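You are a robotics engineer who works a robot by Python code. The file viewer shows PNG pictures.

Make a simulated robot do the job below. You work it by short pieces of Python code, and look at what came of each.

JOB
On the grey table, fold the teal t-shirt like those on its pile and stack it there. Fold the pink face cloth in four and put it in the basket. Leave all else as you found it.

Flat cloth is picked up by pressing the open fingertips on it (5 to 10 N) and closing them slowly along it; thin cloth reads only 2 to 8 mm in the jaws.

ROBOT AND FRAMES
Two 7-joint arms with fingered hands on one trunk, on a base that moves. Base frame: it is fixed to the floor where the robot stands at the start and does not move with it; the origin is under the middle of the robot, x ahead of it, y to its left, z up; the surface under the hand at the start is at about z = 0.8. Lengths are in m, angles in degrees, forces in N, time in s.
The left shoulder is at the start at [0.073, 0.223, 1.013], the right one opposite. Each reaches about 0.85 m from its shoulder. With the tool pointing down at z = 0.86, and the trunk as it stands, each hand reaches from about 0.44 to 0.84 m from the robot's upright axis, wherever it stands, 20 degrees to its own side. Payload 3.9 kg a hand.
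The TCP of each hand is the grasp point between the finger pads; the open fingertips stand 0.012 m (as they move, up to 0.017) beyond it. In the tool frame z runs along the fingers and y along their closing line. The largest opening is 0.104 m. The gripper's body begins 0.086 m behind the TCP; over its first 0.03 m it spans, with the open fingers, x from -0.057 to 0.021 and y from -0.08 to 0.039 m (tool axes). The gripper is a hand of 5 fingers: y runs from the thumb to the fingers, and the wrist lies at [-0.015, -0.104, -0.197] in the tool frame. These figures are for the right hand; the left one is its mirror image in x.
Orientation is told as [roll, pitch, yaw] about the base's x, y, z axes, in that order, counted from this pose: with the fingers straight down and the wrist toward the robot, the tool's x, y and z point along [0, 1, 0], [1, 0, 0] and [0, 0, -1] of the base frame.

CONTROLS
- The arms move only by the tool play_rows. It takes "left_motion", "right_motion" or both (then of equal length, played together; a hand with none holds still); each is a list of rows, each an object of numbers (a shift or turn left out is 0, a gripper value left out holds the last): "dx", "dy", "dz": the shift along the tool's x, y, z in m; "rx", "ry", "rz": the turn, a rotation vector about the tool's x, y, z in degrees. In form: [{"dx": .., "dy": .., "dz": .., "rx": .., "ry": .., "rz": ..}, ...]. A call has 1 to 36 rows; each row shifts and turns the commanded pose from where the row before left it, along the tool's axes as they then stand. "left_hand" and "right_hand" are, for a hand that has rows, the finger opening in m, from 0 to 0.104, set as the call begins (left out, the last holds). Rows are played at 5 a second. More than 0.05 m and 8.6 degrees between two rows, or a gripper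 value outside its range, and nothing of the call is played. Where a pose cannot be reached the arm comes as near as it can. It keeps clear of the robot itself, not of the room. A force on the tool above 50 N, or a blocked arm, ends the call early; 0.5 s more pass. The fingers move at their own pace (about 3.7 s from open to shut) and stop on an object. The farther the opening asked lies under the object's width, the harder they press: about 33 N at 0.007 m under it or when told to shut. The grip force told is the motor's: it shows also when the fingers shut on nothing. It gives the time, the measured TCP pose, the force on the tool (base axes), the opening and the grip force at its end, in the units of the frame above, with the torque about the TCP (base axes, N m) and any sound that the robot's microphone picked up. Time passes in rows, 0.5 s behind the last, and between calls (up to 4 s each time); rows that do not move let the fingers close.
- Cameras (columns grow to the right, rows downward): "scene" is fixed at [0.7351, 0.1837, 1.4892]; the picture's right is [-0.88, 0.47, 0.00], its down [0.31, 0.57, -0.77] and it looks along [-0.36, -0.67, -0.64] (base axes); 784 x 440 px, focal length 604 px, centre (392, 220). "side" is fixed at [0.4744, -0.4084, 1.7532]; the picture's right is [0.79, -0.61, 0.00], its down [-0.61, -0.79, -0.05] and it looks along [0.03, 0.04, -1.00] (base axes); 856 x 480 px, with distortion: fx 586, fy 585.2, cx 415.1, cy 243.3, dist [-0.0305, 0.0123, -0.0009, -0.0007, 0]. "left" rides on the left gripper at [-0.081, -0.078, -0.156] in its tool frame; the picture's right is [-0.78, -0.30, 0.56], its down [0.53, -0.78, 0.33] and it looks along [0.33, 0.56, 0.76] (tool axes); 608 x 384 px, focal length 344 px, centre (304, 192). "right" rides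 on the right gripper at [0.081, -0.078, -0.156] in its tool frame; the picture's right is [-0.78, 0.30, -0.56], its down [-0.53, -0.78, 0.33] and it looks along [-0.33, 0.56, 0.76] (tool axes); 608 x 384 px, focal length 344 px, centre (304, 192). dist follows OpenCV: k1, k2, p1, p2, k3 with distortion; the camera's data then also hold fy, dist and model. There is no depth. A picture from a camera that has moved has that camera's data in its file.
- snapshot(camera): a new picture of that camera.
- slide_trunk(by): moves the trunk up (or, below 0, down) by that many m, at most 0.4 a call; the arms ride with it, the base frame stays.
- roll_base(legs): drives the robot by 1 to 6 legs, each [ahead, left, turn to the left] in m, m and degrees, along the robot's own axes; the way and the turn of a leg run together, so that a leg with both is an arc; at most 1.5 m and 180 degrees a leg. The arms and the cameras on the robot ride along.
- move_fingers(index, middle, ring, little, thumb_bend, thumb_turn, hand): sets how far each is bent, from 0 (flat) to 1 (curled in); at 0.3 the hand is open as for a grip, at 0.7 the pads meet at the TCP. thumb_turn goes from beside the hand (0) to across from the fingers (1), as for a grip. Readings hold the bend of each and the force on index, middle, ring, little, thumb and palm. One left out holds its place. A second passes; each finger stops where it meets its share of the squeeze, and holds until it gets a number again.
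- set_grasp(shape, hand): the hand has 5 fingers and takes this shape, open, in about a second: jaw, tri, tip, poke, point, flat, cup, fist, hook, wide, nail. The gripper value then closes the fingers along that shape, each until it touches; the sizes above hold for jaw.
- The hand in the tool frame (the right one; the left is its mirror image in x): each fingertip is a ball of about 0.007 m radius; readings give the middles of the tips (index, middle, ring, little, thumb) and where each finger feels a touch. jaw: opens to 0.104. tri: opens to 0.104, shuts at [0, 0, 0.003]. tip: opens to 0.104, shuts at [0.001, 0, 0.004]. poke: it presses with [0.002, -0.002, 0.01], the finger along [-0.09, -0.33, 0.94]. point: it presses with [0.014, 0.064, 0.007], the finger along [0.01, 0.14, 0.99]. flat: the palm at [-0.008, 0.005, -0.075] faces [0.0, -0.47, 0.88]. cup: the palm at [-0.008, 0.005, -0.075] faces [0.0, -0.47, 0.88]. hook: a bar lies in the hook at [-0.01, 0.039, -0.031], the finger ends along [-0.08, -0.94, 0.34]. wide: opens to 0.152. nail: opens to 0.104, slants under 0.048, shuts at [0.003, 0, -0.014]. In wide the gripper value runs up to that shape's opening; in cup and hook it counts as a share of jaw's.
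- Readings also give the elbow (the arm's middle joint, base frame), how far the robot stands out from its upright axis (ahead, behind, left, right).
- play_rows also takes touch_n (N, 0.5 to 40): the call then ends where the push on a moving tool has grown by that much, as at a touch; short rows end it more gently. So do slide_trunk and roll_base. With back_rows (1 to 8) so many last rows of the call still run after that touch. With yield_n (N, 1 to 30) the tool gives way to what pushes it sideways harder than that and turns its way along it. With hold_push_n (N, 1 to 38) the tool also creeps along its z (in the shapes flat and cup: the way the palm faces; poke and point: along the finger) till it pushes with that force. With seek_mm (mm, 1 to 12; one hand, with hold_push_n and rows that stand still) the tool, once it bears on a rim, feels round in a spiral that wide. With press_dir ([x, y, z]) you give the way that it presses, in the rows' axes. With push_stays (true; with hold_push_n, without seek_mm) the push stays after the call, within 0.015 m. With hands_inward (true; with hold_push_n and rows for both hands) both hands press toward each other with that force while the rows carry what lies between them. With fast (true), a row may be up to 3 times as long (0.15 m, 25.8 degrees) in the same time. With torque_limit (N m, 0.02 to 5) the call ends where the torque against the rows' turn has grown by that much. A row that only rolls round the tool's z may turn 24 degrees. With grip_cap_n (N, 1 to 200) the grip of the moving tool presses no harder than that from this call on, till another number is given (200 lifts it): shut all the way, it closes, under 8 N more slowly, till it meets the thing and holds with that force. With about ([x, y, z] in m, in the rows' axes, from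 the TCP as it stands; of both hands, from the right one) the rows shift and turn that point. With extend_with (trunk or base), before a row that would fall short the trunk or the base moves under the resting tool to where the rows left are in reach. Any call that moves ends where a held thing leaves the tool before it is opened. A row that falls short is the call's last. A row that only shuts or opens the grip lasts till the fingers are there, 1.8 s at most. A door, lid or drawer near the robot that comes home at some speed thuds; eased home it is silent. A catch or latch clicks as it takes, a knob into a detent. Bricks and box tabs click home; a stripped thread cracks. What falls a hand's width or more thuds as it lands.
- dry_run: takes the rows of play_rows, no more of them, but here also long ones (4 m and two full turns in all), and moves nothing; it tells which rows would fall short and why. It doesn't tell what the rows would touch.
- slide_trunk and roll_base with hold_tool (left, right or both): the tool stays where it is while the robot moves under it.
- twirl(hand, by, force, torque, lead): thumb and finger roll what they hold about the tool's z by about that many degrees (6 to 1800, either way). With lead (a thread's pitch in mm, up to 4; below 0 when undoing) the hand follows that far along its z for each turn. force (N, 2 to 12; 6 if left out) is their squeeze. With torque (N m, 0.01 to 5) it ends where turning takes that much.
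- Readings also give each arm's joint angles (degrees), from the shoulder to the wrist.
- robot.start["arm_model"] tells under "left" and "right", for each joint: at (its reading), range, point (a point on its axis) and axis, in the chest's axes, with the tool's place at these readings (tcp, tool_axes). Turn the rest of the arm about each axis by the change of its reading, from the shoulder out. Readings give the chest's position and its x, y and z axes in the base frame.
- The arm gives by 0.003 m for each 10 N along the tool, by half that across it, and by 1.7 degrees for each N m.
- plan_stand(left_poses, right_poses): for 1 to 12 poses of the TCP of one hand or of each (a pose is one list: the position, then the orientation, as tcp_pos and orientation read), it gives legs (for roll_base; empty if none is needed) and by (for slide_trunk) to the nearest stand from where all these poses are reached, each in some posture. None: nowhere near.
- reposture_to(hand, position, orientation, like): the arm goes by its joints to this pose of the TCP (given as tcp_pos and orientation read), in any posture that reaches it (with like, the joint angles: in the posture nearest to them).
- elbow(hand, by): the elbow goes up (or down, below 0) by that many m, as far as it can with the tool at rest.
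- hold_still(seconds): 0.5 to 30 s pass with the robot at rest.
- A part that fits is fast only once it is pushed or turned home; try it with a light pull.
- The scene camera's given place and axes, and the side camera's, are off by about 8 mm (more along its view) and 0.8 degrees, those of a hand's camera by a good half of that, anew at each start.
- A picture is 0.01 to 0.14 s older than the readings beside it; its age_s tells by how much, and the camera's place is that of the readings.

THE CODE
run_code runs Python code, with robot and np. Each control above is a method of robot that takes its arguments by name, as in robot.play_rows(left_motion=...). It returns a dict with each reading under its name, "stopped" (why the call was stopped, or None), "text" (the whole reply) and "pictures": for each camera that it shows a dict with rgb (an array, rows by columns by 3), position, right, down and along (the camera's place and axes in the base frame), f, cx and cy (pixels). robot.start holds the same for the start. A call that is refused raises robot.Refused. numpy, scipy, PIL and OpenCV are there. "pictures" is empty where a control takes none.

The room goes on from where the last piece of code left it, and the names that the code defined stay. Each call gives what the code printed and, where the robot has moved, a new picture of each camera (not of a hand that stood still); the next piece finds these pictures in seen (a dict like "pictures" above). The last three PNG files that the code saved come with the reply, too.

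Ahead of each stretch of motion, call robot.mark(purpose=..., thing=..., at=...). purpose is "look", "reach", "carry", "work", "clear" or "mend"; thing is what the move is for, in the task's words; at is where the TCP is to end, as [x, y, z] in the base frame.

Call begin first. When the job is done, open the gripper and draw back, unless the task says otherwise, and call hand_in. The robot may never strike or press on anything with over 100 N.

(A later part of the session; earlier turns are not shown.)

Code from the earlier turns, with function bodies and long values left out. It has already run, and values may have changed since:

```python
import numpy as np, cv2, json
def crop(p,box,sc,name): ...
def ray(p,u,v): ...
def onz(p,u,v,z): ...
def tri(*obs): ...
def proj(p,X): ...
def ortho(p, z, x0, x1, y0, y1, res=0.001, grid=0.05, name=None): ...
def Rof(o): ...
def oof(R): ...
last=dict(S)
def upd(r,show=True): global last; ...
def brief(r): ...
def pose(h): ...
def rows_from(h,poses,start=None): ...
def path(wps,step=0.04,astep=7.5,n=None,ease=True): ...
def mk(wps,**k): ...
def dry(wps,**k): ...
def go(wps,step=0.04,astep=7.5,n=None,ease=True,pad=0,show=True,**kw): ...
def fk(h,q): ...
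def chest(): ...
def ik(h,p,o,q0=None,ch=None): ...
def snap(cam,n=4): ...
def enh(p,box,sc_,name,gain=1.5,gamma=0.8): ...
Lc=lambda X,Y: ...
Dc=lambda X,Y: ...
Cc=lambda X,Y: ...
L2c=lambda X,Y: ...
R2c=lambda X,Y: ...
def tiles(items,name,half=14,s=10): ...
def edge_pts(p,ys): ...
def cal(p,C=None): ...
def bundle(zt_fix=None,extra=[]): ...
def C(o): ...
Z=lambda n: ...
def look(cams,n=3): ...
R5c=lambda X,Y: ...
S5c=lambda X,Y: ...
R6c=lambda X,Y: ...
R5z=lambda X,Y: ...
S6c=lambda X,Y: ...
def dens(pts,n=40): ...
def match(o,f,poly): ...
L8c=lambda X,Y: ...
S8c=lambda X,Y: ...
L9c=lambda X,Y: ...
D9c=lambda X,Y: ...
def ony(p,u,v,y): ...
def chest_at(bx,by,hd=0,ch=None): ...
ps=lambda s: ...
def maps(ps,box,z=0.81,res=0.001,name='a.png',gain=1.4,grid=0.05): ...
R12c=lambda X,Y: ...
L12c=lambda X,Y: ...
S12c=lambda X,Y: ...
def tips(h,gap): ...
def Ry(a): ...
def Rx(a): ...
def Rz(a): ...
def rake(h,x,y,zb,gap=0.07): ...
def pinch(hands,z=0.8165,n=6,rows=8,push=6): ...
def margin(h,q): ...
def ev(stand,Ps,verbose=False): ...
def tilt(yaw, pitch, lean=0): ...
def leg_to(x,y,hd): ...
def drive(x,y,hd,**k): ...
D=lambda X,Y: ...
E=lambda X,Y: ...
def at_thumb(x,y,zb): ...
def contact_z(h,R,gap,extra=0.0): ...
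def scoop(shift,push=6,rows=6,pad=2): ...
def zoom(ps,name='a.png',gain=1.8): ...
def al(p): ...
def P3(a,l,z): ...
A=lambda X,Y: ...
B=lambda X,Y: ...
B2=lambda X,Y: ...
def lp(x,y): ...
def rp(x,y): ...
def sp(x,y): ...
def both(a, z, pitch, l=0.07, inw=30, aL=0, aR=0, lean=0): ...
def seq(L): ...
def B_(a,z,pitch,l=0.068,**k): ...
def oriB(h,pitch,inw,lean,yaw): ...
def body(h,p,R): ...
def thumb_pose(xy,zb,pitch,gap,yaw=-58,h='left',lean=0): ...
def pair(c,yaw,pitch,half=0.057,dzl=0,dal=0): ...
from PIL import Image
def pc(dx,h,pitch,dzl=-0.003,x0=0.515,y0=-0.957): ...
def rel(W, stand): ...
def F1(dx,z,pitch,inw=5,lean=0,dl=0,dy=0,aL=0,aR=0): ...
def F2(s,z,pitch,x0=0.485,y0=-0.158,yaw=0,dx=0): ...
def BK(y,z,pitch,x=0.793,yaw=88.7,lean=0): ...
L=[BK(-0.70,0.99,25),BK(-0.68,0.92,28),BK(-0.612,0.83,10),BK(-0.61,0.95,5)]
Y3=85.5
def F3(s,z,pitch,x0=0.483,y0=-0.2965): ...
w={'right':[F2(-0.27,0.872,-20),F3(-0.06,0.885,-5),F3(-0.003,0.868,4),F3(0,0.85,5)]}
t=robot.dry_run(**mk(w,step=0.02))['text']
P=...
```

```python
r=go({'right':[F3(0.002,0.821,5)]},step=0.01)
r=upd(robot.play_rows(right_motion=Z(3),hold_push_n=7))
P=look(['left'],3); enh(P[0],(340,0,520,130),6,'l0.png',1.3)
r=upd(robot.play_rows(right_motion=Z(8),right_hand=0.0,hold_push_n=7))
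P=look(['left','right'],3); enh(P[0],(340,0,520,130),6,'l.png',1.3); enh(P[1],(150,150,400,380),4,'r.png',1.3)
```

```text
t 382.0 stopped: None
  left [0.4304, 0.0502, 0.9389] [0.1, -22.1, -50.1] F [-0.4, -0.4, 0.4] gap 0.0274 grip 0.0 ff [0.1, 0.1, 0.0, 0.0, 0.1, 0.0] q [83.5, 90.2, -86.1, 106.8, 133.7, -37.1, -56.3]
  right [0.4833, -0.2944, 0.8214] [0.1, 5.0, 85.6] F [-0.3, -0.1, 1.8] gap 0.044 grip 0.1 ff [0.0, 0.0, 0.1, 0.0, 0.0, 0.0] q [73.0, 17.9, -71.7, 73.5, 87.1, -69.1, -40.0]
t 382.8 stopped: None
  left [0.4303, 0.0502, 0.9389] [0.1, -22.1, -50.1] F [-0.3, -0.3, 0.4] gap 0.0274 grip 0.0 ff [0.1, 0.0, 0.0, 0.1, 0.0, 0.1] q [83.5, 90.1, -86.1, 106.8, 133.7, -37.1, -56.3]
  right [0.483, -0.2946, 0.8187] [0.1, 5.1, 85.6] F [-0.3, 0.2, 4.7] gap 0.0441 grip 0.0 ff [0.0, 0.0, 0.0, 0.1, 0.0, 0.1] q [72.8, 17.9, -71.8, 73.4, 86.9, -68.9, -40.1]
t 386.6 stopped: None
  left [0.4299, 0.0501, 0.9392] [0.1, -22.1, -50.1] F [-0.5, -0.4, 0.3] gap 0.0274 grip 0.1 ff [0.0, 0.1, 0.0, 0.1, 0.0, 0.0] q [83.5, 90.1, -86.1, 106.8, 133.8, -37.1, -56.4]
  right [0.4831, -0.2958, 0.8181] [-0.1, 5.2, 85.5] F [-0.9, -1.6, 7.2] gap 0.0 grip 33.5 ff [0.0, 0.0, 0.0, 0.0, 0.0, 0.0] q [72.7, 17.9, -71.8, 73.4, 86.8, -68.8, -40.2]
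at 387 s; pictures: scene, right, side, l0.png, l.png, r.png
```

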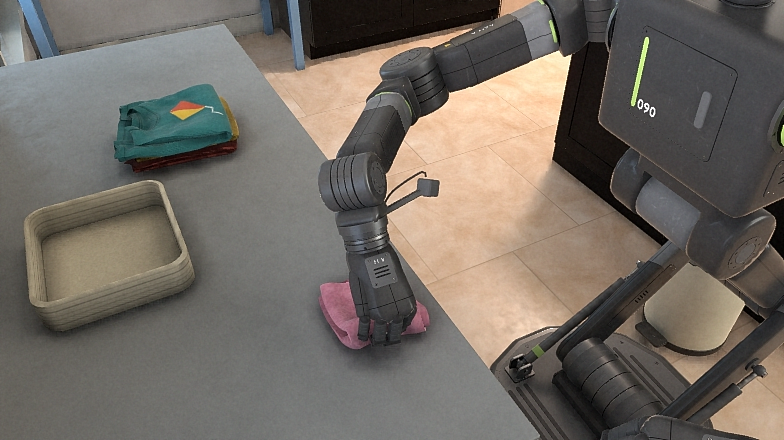

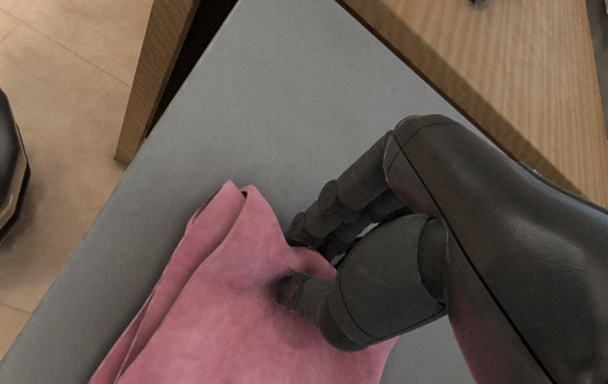

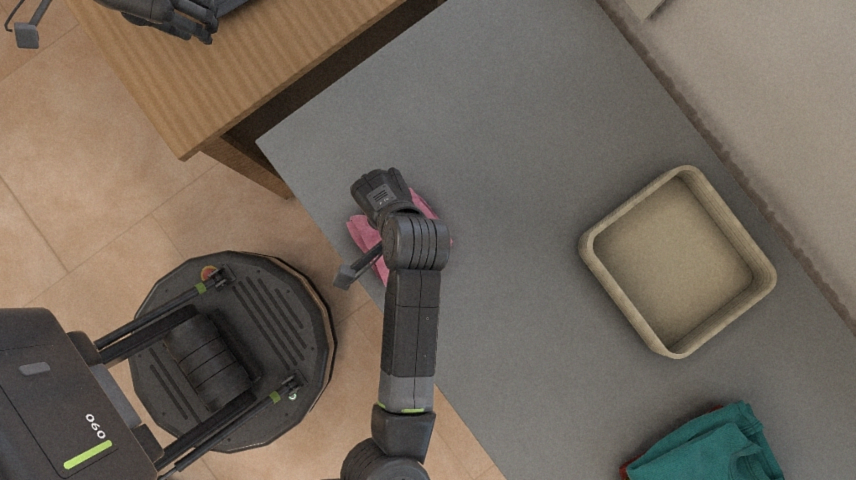

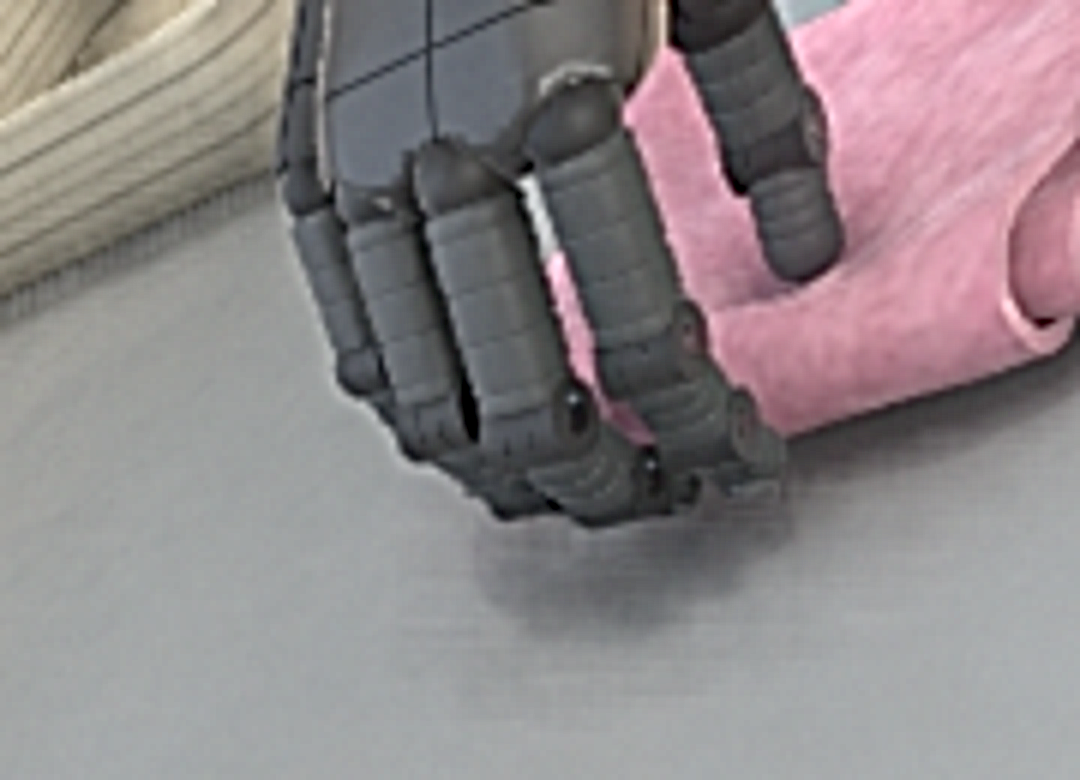

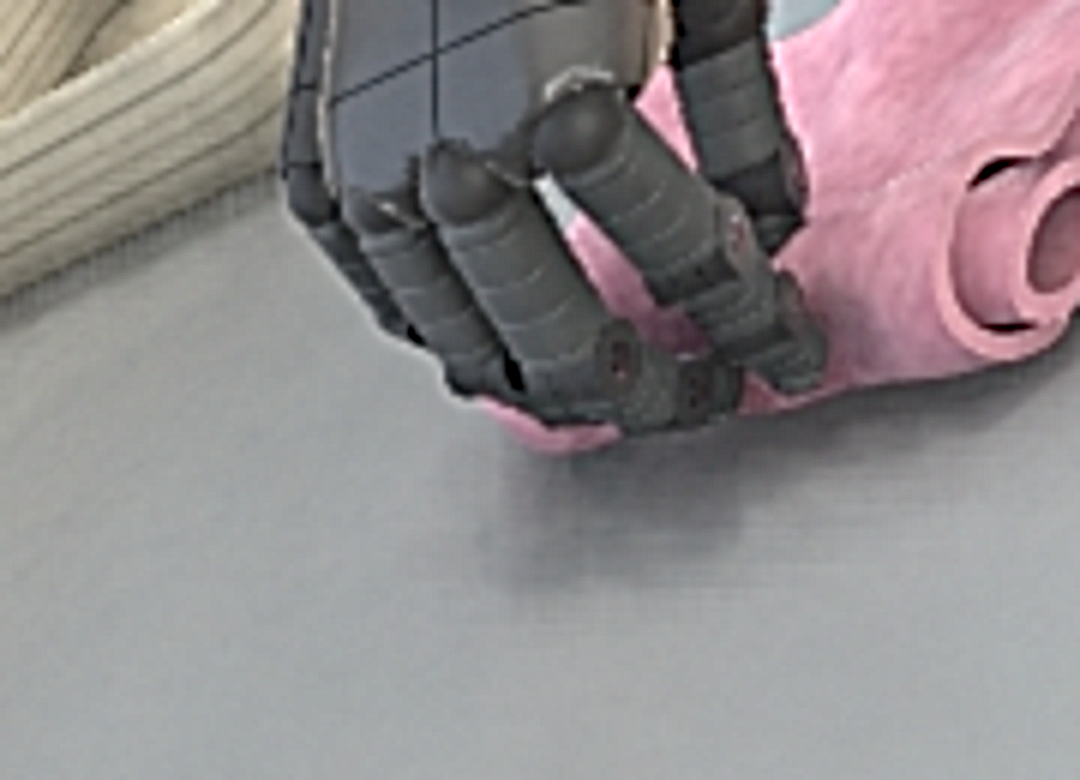

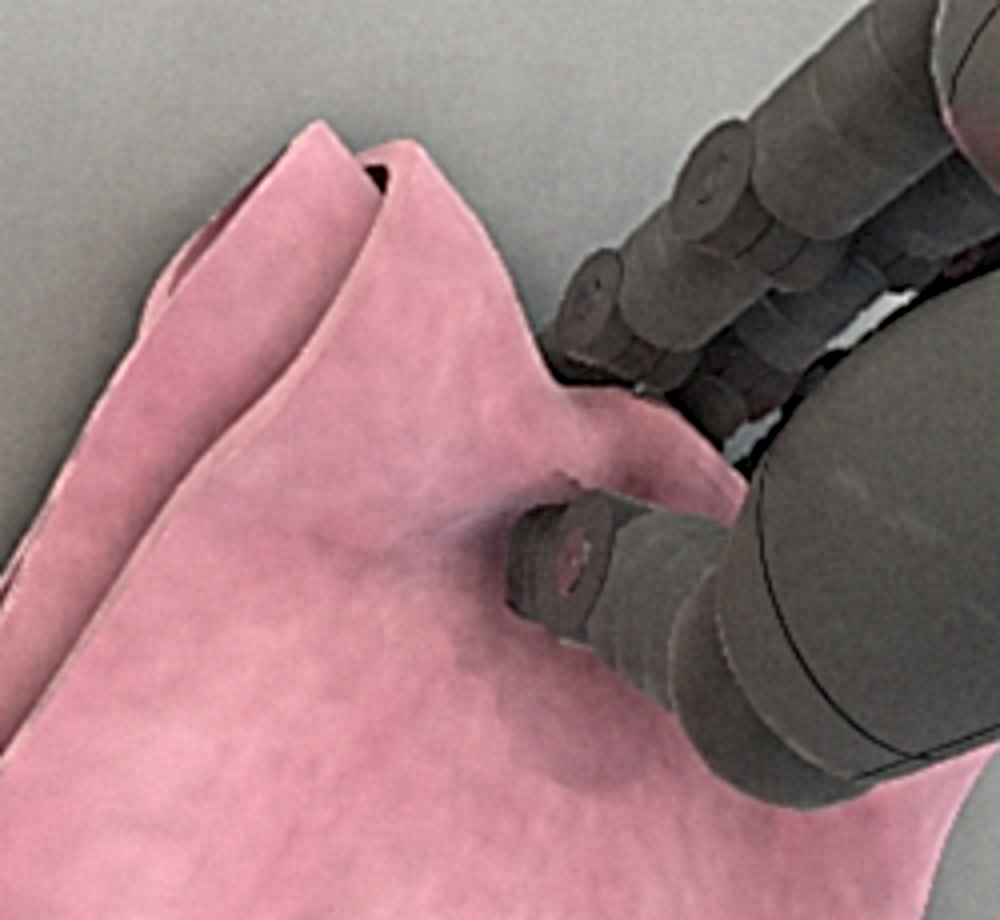

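```python
robot.mark(purpose='carry',thing='pink face cloth to the basket',at=[0.793,-0.612,0.83])
r=go({'right':[F3(0.0,0.84,7),F3(-0.02,0.895,14),F3(-0.05,0.945,20)]},step=0.015)
P=look(['left','right','scene','side'],3); enh(P[2],(270,170,490,350),5,'sc.png',1.2)
Image.fromarray(P[0]['rgb']).save('l.png')
```

```text
t 389.0 stopped: None
  left [0.4304, 0.0501, 0.939] [0.1, -22.1, -50.1] F [-0.1, -0.8, 0.2] gap 0.0274 grip 0.0 ff [0.1, 0.0, 0.0, 0.1, 0.0, 0.0] q [83.4, 90.1, -86.2, 106.8, 133.8, -37.0, -56.4]
  right [0.4789, -0.3465, 0.942] [0.2, 20.1, 85.4] F [0.3, 0.1, -0.3] gap 0.0 grip 33.2 ff [0.0, 0.0, 0.1, 0.0, 0.1, 0.0] q [88.7, 18.4, -72.8, 75.6, 89.7, -89.0, -31.9]
at 390 s; pictures: scene, right, side, sc.png, l.png
```

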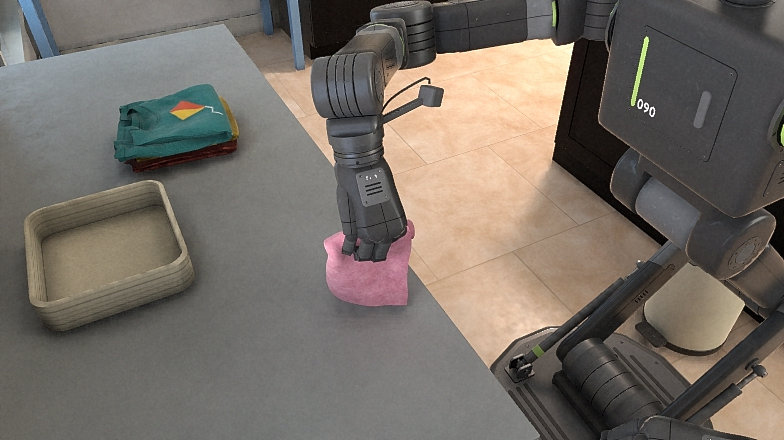

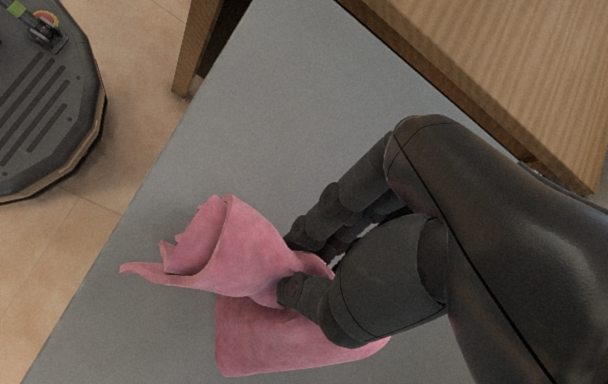

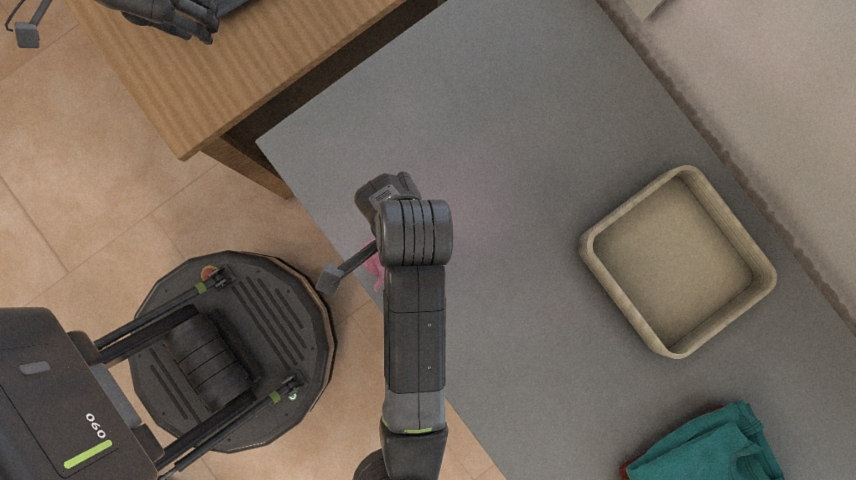

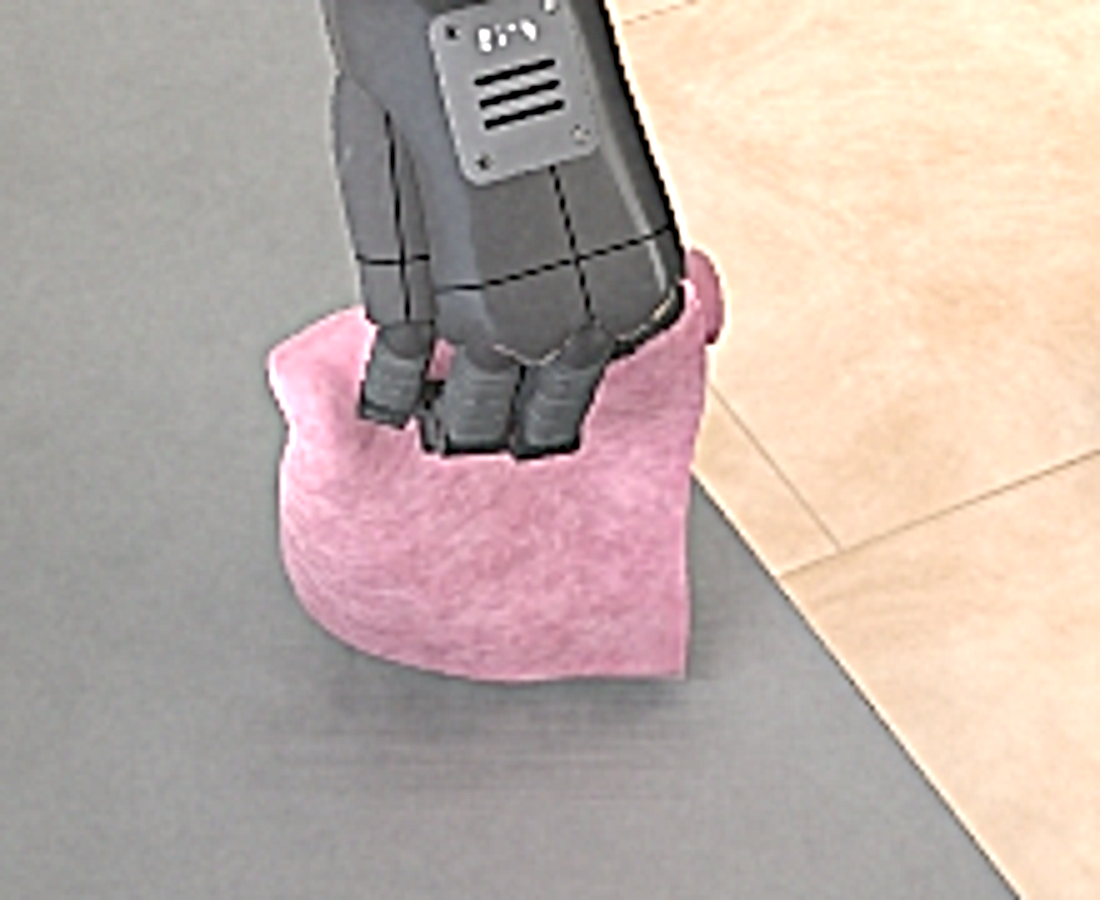

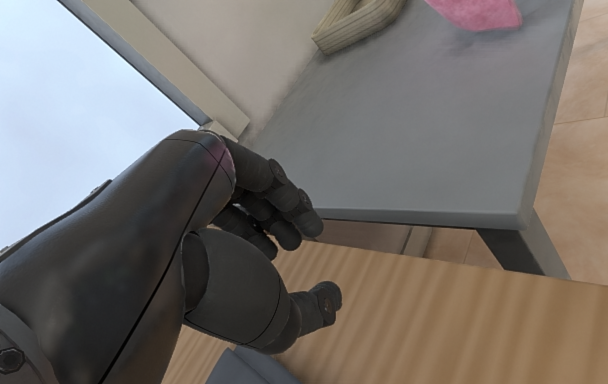

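```python
cl,cr,cs,cd=[cal(p) for p in P]
print(tri((cs,407.5,305.5),(cl,521,27)))
print(tri((cs,368,305.5),(cl,478,30)))
print(pose('right')[0])
enh(P[1],(100,170,420,384),3.5,'r.png',1.3); enh(P[0],(400,0,560,60),6,'l.png',1.3); enh(P[3],(340,220,420,310),8,'s.png',1.3)
for X in [tri((cs,407.5,305.5),(cl,521,27))[0],tri((cs,368,305.5),(cl,478,30))[0]]: print(proj(cr,X))
```

```text
(array([ 0.4343, -0.3328,  0.8093]), [0.001, 0.001])
(array([ 0.4876, -0.3569,  0.8134]), [0.0003, 0.0003])
[ 0.4789 -0.3465  0.942 ]
[[203.1576 201.7557]]
[[246.6099 253.897 ]]
at 390 s; pictures: r.png, l.png, s.png
```

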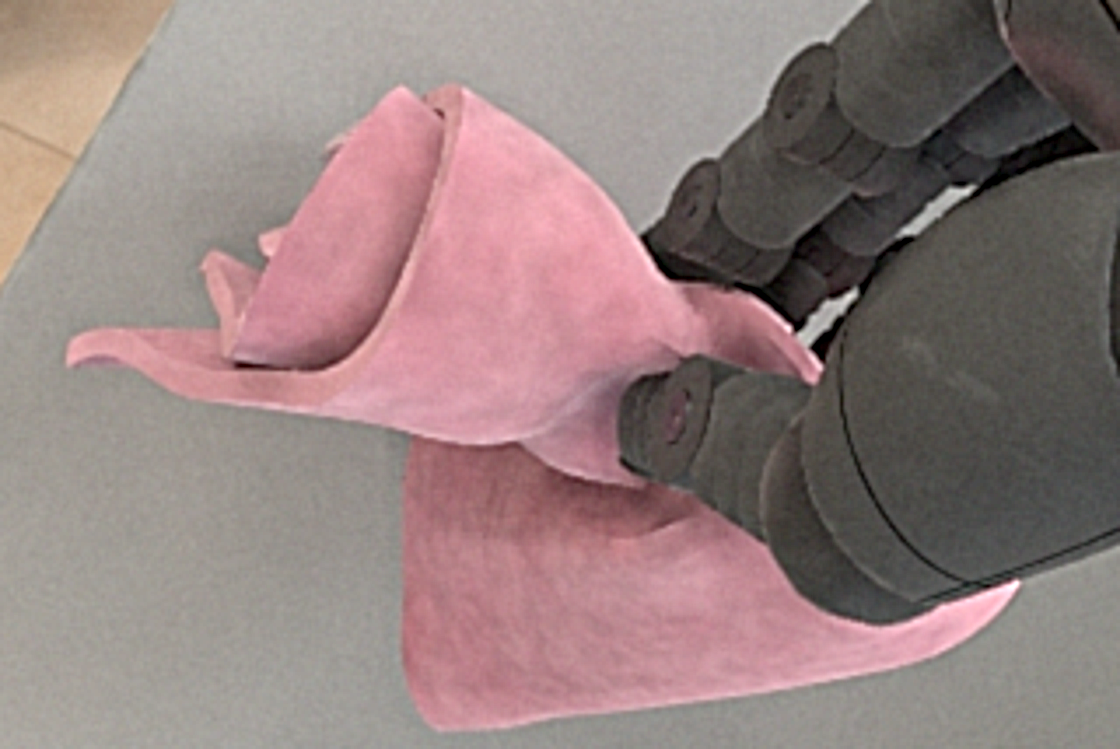

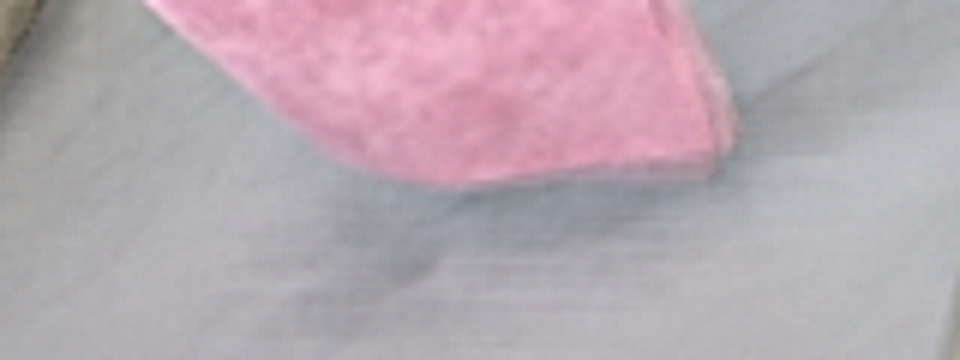

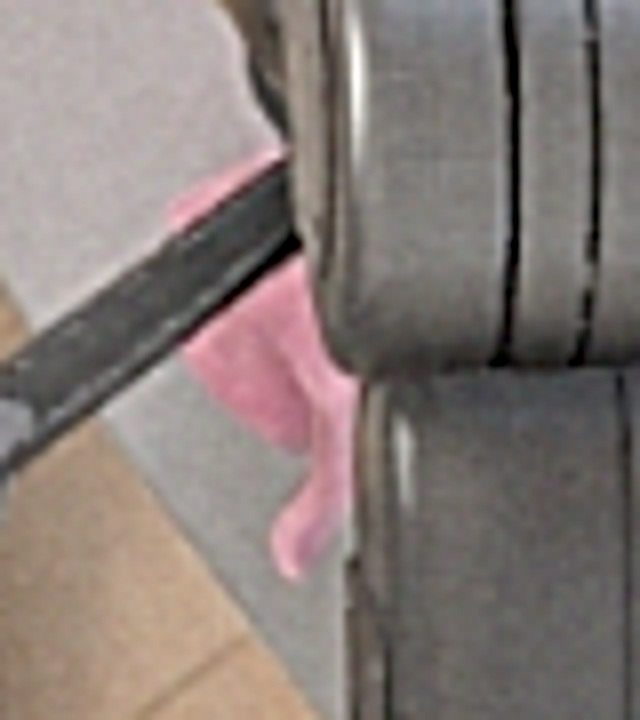

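```python
T0=pose('right')[0]
X,e=tri((cr,120,273),(cd,376.5,292)); print('top near corner',X-T0,e)
X,e=tri((cr,167,273),(cd,378,276.5)); print('second',X-T0,e)
for z in (0.81,0.83,0.85,0.87,0.89): 
    X=onz(cr,222,377,z); print(z,(X-T0).round(3),proj(cs,X).round(0),proj(cl,X).round(0),round(np.linalg.norm(X-T0),3))
X,e=tri((cr,390,337),(cs,324,242)); print('far top corner',X-T0,e)
for z in (0.81,0.83,0.85,0.87,0.89): 
    X=onz(cr,120,273,z); print(z,(X-T0).round(3),round(np.linalg.norm(X-T0),3))
```

```text
top near corner [-0.0753 -0.0509 -0.0641] [0.001, 0.001]
second [-0.0567 -0.0357 -0.0232] [0.0011, 0.0011]
0.81 [ 0.037 -0.111 -0.132] [[323. 271.]] [[476.  -1.]] 0.176
0.83 [ 0.029 -0.104 -0.112] [[328. 263.]] [[475. -14.]] 0.156
0.85 [ 0.021 -0.098 -0.092] [[334. 254.]] [[474. -26.]] 0.136
0.87 [ 0.013 -0.091 -0.072] [[340. 245.]] [[473. -40.]] 0.117
0.89 [ 0.005 -0.085 -0.052] [[346. 236.]] [[472. -56.]] 0.1
far top corner [ 0.0621 -0.0206  0.0119] [0.0011, 0.0011]
0.81 [-0.075 -0.063 -0.132] 0.164
0.83 [-0.075 -0.059 -0.112] 0.147
0.85 [-0.076 -0.056 -0.092] 0.132
0.87 [-0.076 -0.053 -0.072] 0.117
0.89 [-0.077 -0.049 -0.052] 0.105
at 390 s; pictures: none, as the robot has not moved
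```

```python
def BX(x,z,pitch,y=-0.645,yaw=-1.3): return (np.array([x,y-0.0227*(x-0.8),z]),oriB('right',pitch,0,0,yaw))
LB=[BX(0.64,0.98,18),BX(0.71,0.957,17),BX(0.765,0.926,13),BX(0.805,0.896,9),BX(0.834,0.862,4),BX(0.838,0.831,1),BX(0.835,0.95,-3)]
for bx in (0.11,0.14):
  for hd in (0,-10):
    print(bx,hd,[(by,round(float(ev((bx,by,hd),{'right':LB})),0)) for by in (-0.35,-0.42,-0.5,-0.58)])
ev((0.14,-0.45,-3),{'right':LB},True)
```

```text
0.11 0 [(-0.35, 17.0), (-0.42, 17.0), (-0.5, 13.0), (-0.58, 11.0)]
0.11 -10 [(-0.35, -23.0), (-0.42, -15.0), (-0.5, -19.0), (-0.58, -40.0)]
0.14 0 [(-0.35, 17.0), (-0.42, 16.0), (-0.5, 11.0), (-0.58, 9.0)]
0.14 -10 [(-0.35, 13.0), (-0.42, 17.0), (-0.5, 14.0), (-0.58, -8.0)]
right [ 0.64   -0.6414  0.98  ] [  84.   37.  -62.   96.   68. -101.   50.] 0.0 [ 0.4179 -0.8681  1.0856]
right [ 0.71  -0.643  0.957] [ 85.  30. -64.  79.  64. -93.  41.] 0.0 [ 0.4397 -0.8351  1.085 ]
right [ 0.765  -0.6442  0.926 ] [ 84.  25. -66.  66.  59. -84.  35.] 0.0 [ 0.4523 -0.8088  1.0776]
right [ 0.805  -0.6451  0.896 ] [ 83.  20. -67.  56.  56. -74.  31.] 0.0 [ 0.4602 -0.7862  1.0685]
right [ 0.834  -0.6458  0.862 ] [ 80.  18. -68.  50.  53. -65.  30.] 0.0 [ 0.4622 -0.7715  1.0535]
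right [ 0.838  -0.6459  0.831 ] [ 77.  18. -69.  51.  49. -59.  32.] 0.0 [ 0.4565 -0.7741  1.0355]
right [ 0.835  -0.6458  0.95  ] [ 85.  23. -67.  61.  51. -69.  35.] 0.0 [ 0.4577 -0.798   1.0821]
at 390 s; pictures: none, as the robot has not moved
```

```python
ST2=(0.125,-0.45,0)
W=rel({'right':BX(0.635,0.98,18)},ST2); print(W['right'][0])
w={'right':[((0.476,-0.385,0.972),oriB('right',19,0,0,62)),W['right']]}
t=robot.dry_run(**mk(w,step=0.02,astep=6))['text']; print(t[:200])
if t.startswith('every'):
    r=go(w,step=0.02,astep=6)
    drive(*ST2); brief(last)
    P=look(['left','right','scene','side'],3); enh(P[2],(10,130,330,350),3.6,'sc.png',1.2)
```

```text
[ 0.4655 -0.4895  0.98  ]
every row is in reach
right fingertips at the last pose, as now bent (base frame): [[0.466, -0.484, 0.975], [0.465, -0.502, 0.973], [0.464, -0.518, 0.977], [0.467, -0.532, 0.99], [0.446, -0.491, 0.982
t 393.8 stopped: None
  left [0.4304, 0.0499, 0.939] [0.1, -22.1, -50.1] F [-0.6, -0.4, 0.6] gap 0.0274 grip 0.0 ff [0.0, 0.1, 0.1, 0.0, 0.0, 0.1] q [83.4, 90.1, -86.2, 106.6, 134.0, -37.1, -56.6]
  right [0.466, -0.4893, 0.9789] [0.4, 17.9, -3.3] F [-0.6, 0.1, 0.1] gap 0.0 grip 32.8 ff [0.0, 0.1, 0.1, 0.0, 0.1, 0.0] q [90.7, 42.0, -70.9, 97.0, 73.6, -94.9, 52.1]
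base [0.1204, -0.4522, -0.1] None
t 396.1 stopped: None
  left [0.5763, -0.1059, 0.9388] [0.1, -22.0, -47.6] F [-0.6, -0.5, 0.0] gap 0.0274 grip 0.2 ff [0.0, 0.1, 0.0, 0.1, 0.0, 0.0] q [83.4, 90.1, -86.2, 106.6, 134.0, -37.1, -56.6]
  right [0.6349, -0.6434, 0.978] [0.2, 17.9, -1.3] F [-0.1, -0.1, 0.0] gap 0.0 grip 32.7 ff [0.1, 0.0, 0.1, 0.0, 0.0, 0.1] q [90.7, 42.0, -71.1, 97.1, 73.4, -95.0, 52.5]
at 397 s; pictures: scene, right, left, side, sc.png
```

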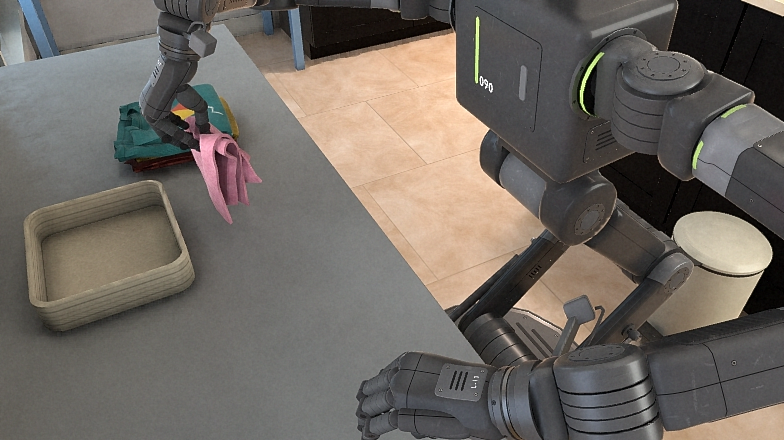

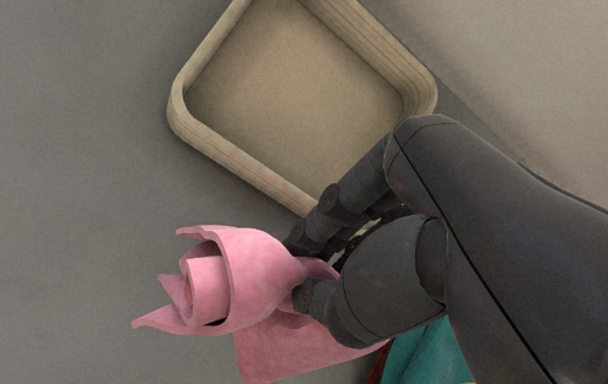

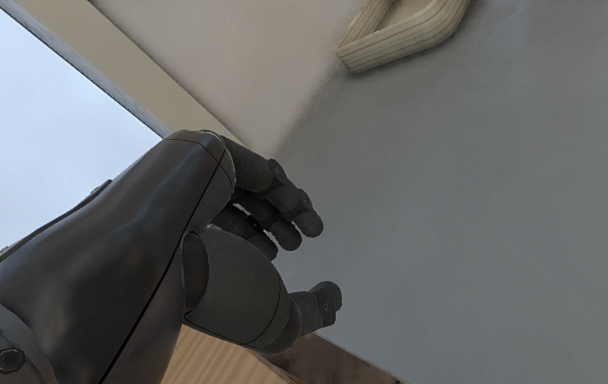

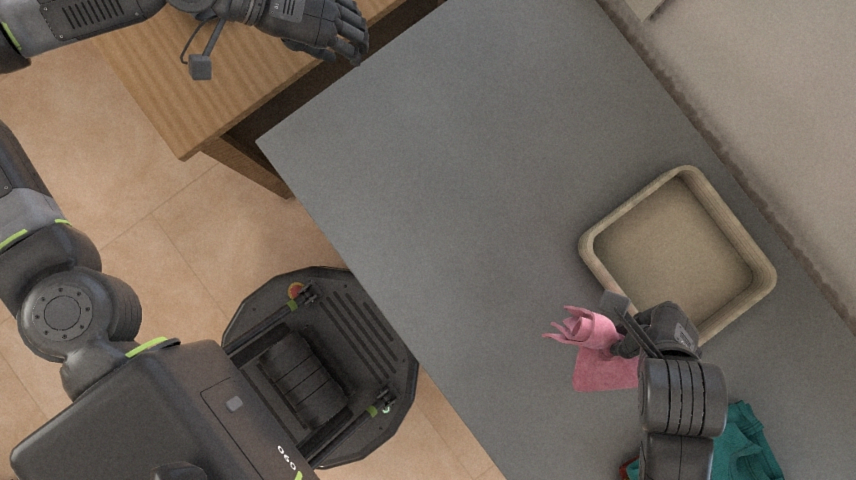

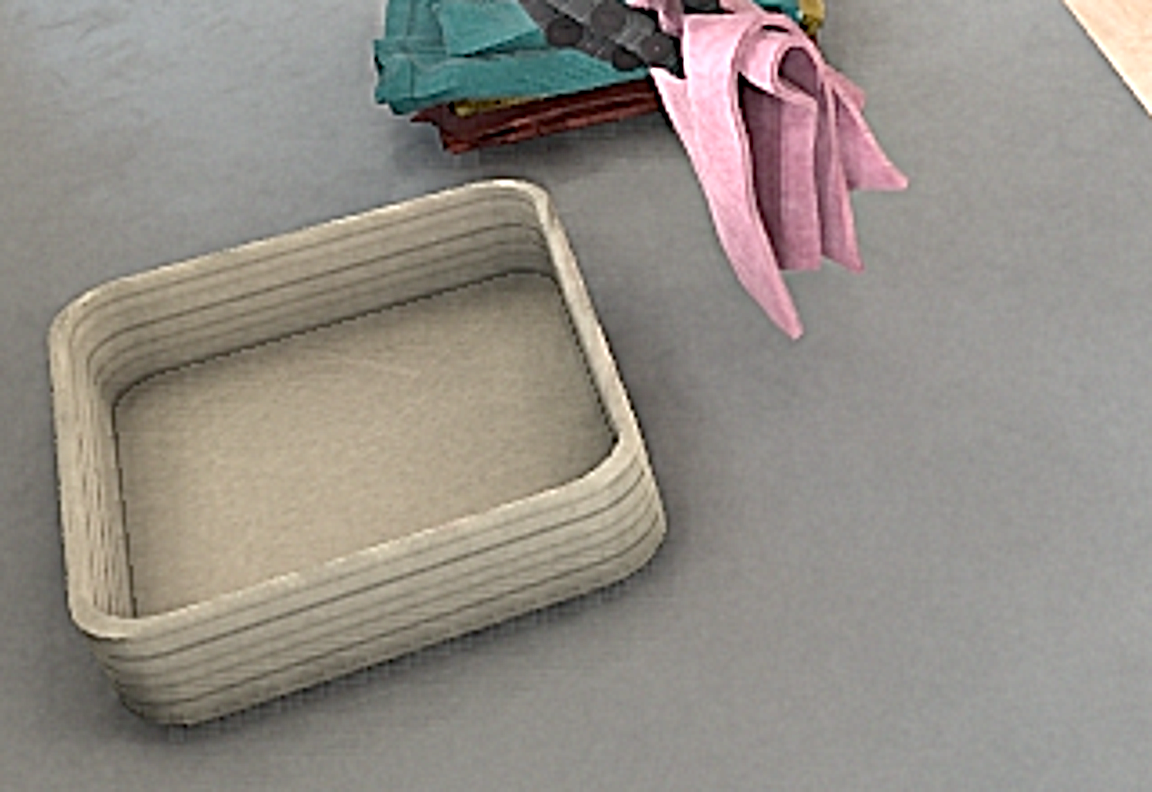

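```python
LB=[BX(0.69,0.955,17),BX(0.745,0.925,15),BX(0.785,0.898,11)]
t=robot.dry_run(**mk({'right':LB+[BX(0.834,0.862,4),BX(0.838,0.831,1)]},step=0.015))['text']; print(t[:200])
if t.startswith('every'):
    r=go({'right':LB},step=0.014)
    P=look(['left','right','scene','side'],3); enh(P[2],(10,130,330,350),3.6,'sc.png',1.2); enh(P[3],(540,150,800,380),4,'s.png',1.2)
```

```text
every row is in reach
right fingertips at the last pose, as now bent (base frame): [[0.835, -0.64, 0.829], [0.84, -0.657, 0.825], [0.838, -0.673, 0.831], [0.837, -0.688, 0.844], [0.818, -0.656, 0.83]]
t 400.7 stopped: None
  left [0.5757, -0.1051, 0.9388] [0.1, -22.1, -47.6] F [-0.1, -0.5, 0.2] gap 0.0274 grip 0.0 ff [0.0, 0.0, 0.1, 0.0, 0.0, 0.0] q [83.4, 90.2, -86.2, 106.7, 134.0, -37.0, -56.6]
  right [0.7841, -0.6441, 0.8984] [0.0, 10.9, -1.1] F [-0.4, -0.2, 0.1] gap 0.0 grip 33.2 ff [0.0, 0.0, 0.1, 0.0, 0.0, 0.0] q [86.0, 26.2, -74.7, 60.6, 63.1, -74.3, 34.7]
at 401 s; pictures: scene, right, side, sc.png, s.png
```

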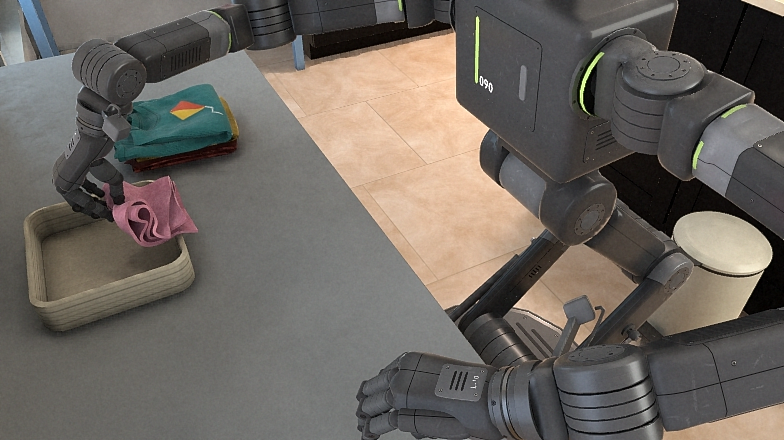

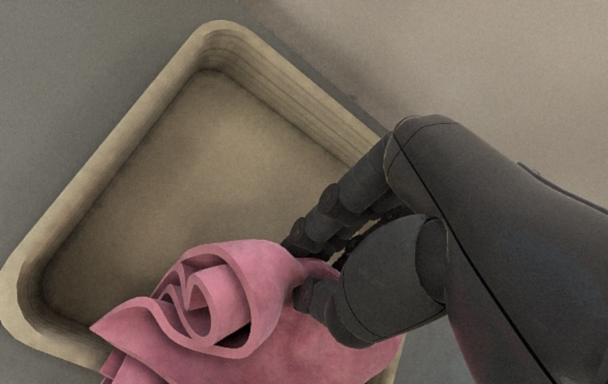

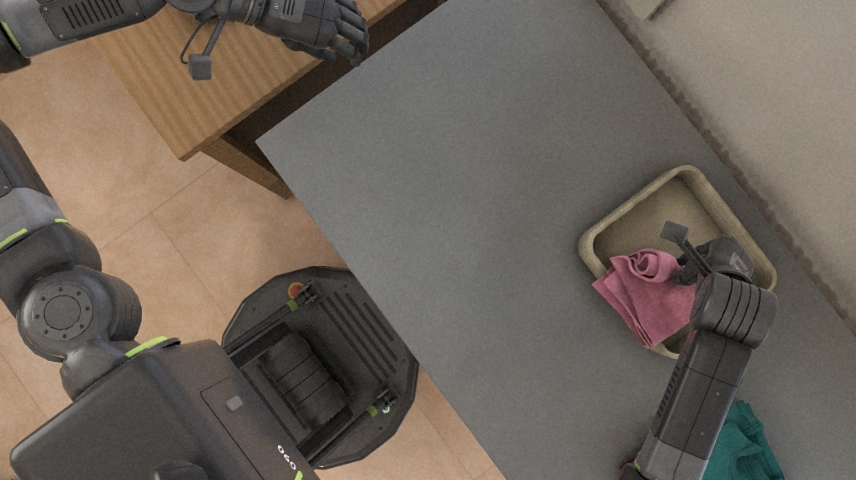

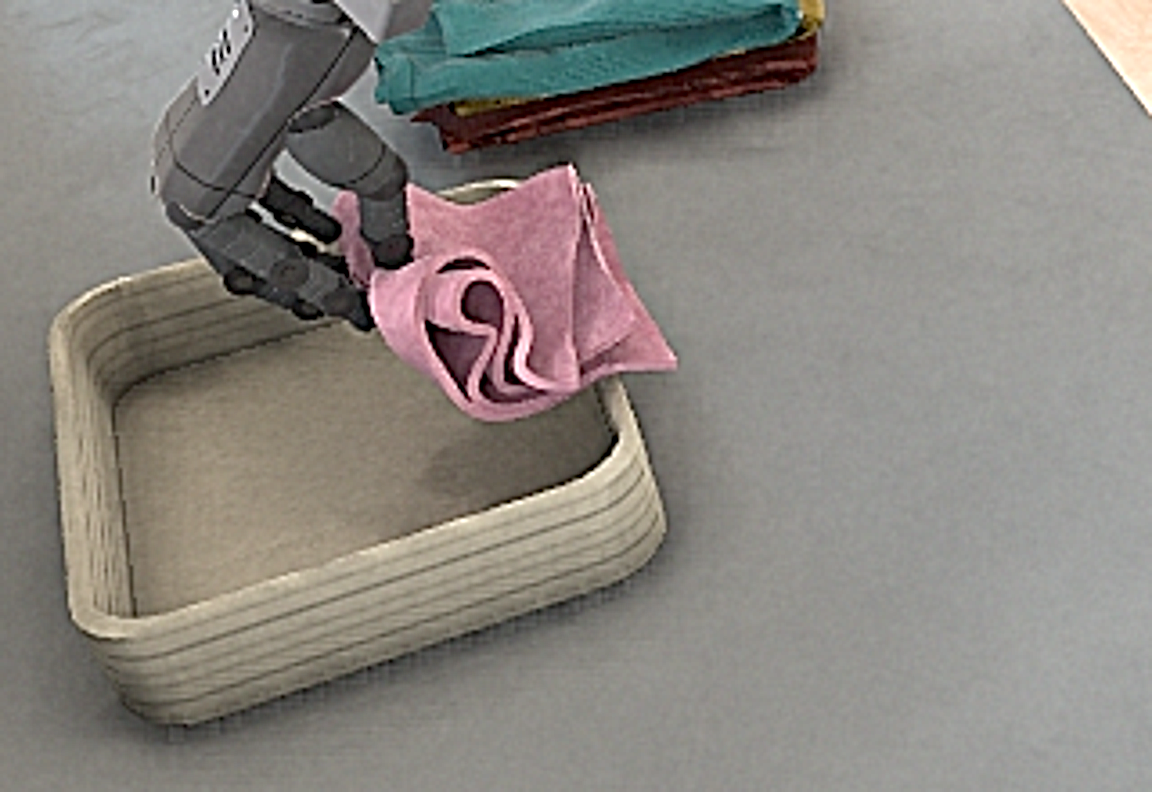

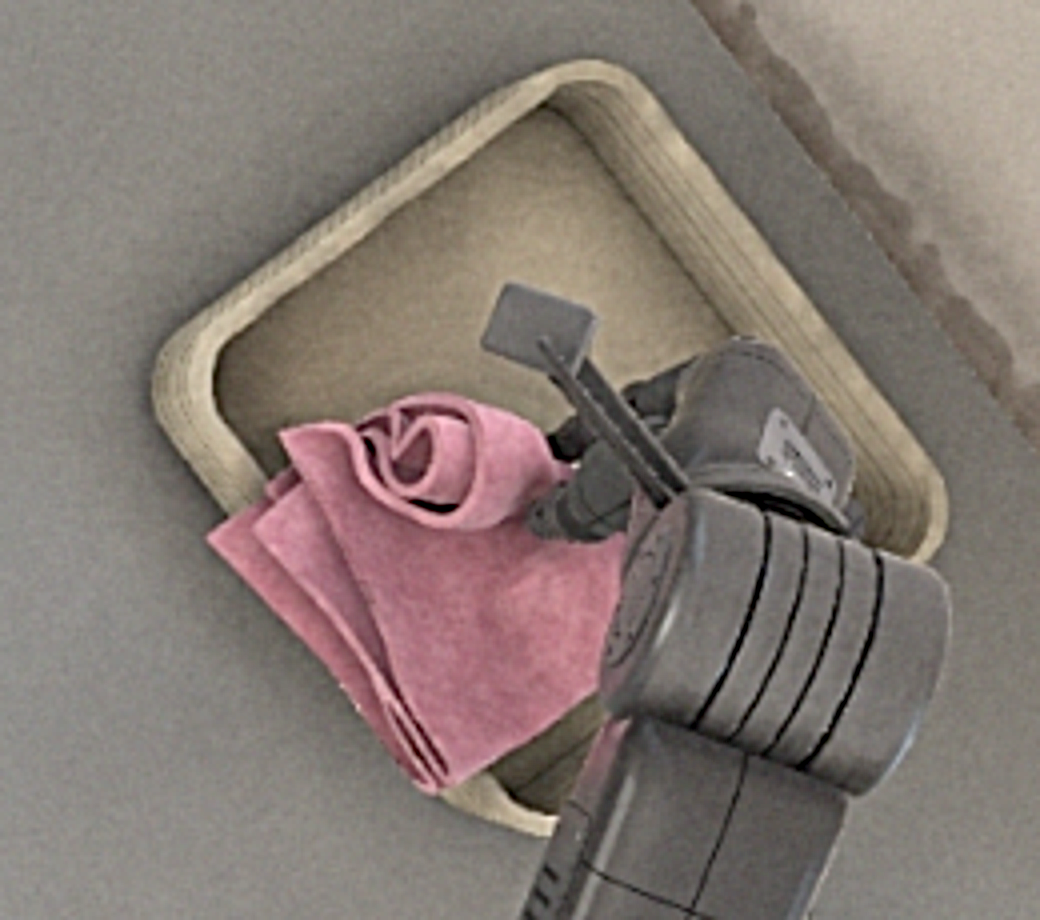

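```python
r=go({'right':[BX(0.815,0.878,7,y=-0.642),BX(0.838,0.858,2,y=-0.64),BX(0.842,0.838,-2,y=-0.64)]},step=0.01)
P=look(['right','scene','side'],3); enh(P[1],(10,130,330,350),3.6,'sc.png',1.2); enh(P[2],(540,150,800,380),4,'s.png',1.2)
```

```text
t 403.0 stopped: None
  left [0.5757, -0.105, 0.9389] [0.1, -22.1, -47.6] F [-0.4, 0.0, 0.4] gap 0.0274 grip 0.0 ff [0.0, 0.1, 0.1, 0.0, 0.0, 0.1] q [83.4, 90.2, -86.2, 106.8, 134.0, -37.0, -56.6]
  right [0.842, -0.6419, 0.8392] [0.1, -2.0, -1.5] F [-0.4, 0.3, 0.4] gap 0.0 grip 32.9 ff [0.0, 0.0, 0.1, 0.0, 0.0, 0.0] q [79.6, 22.1, -75.7, 52.3, 51.5, -55.1, 37.3]
at 403 s; pictures: scene, right, side, sc.png, s.png
```

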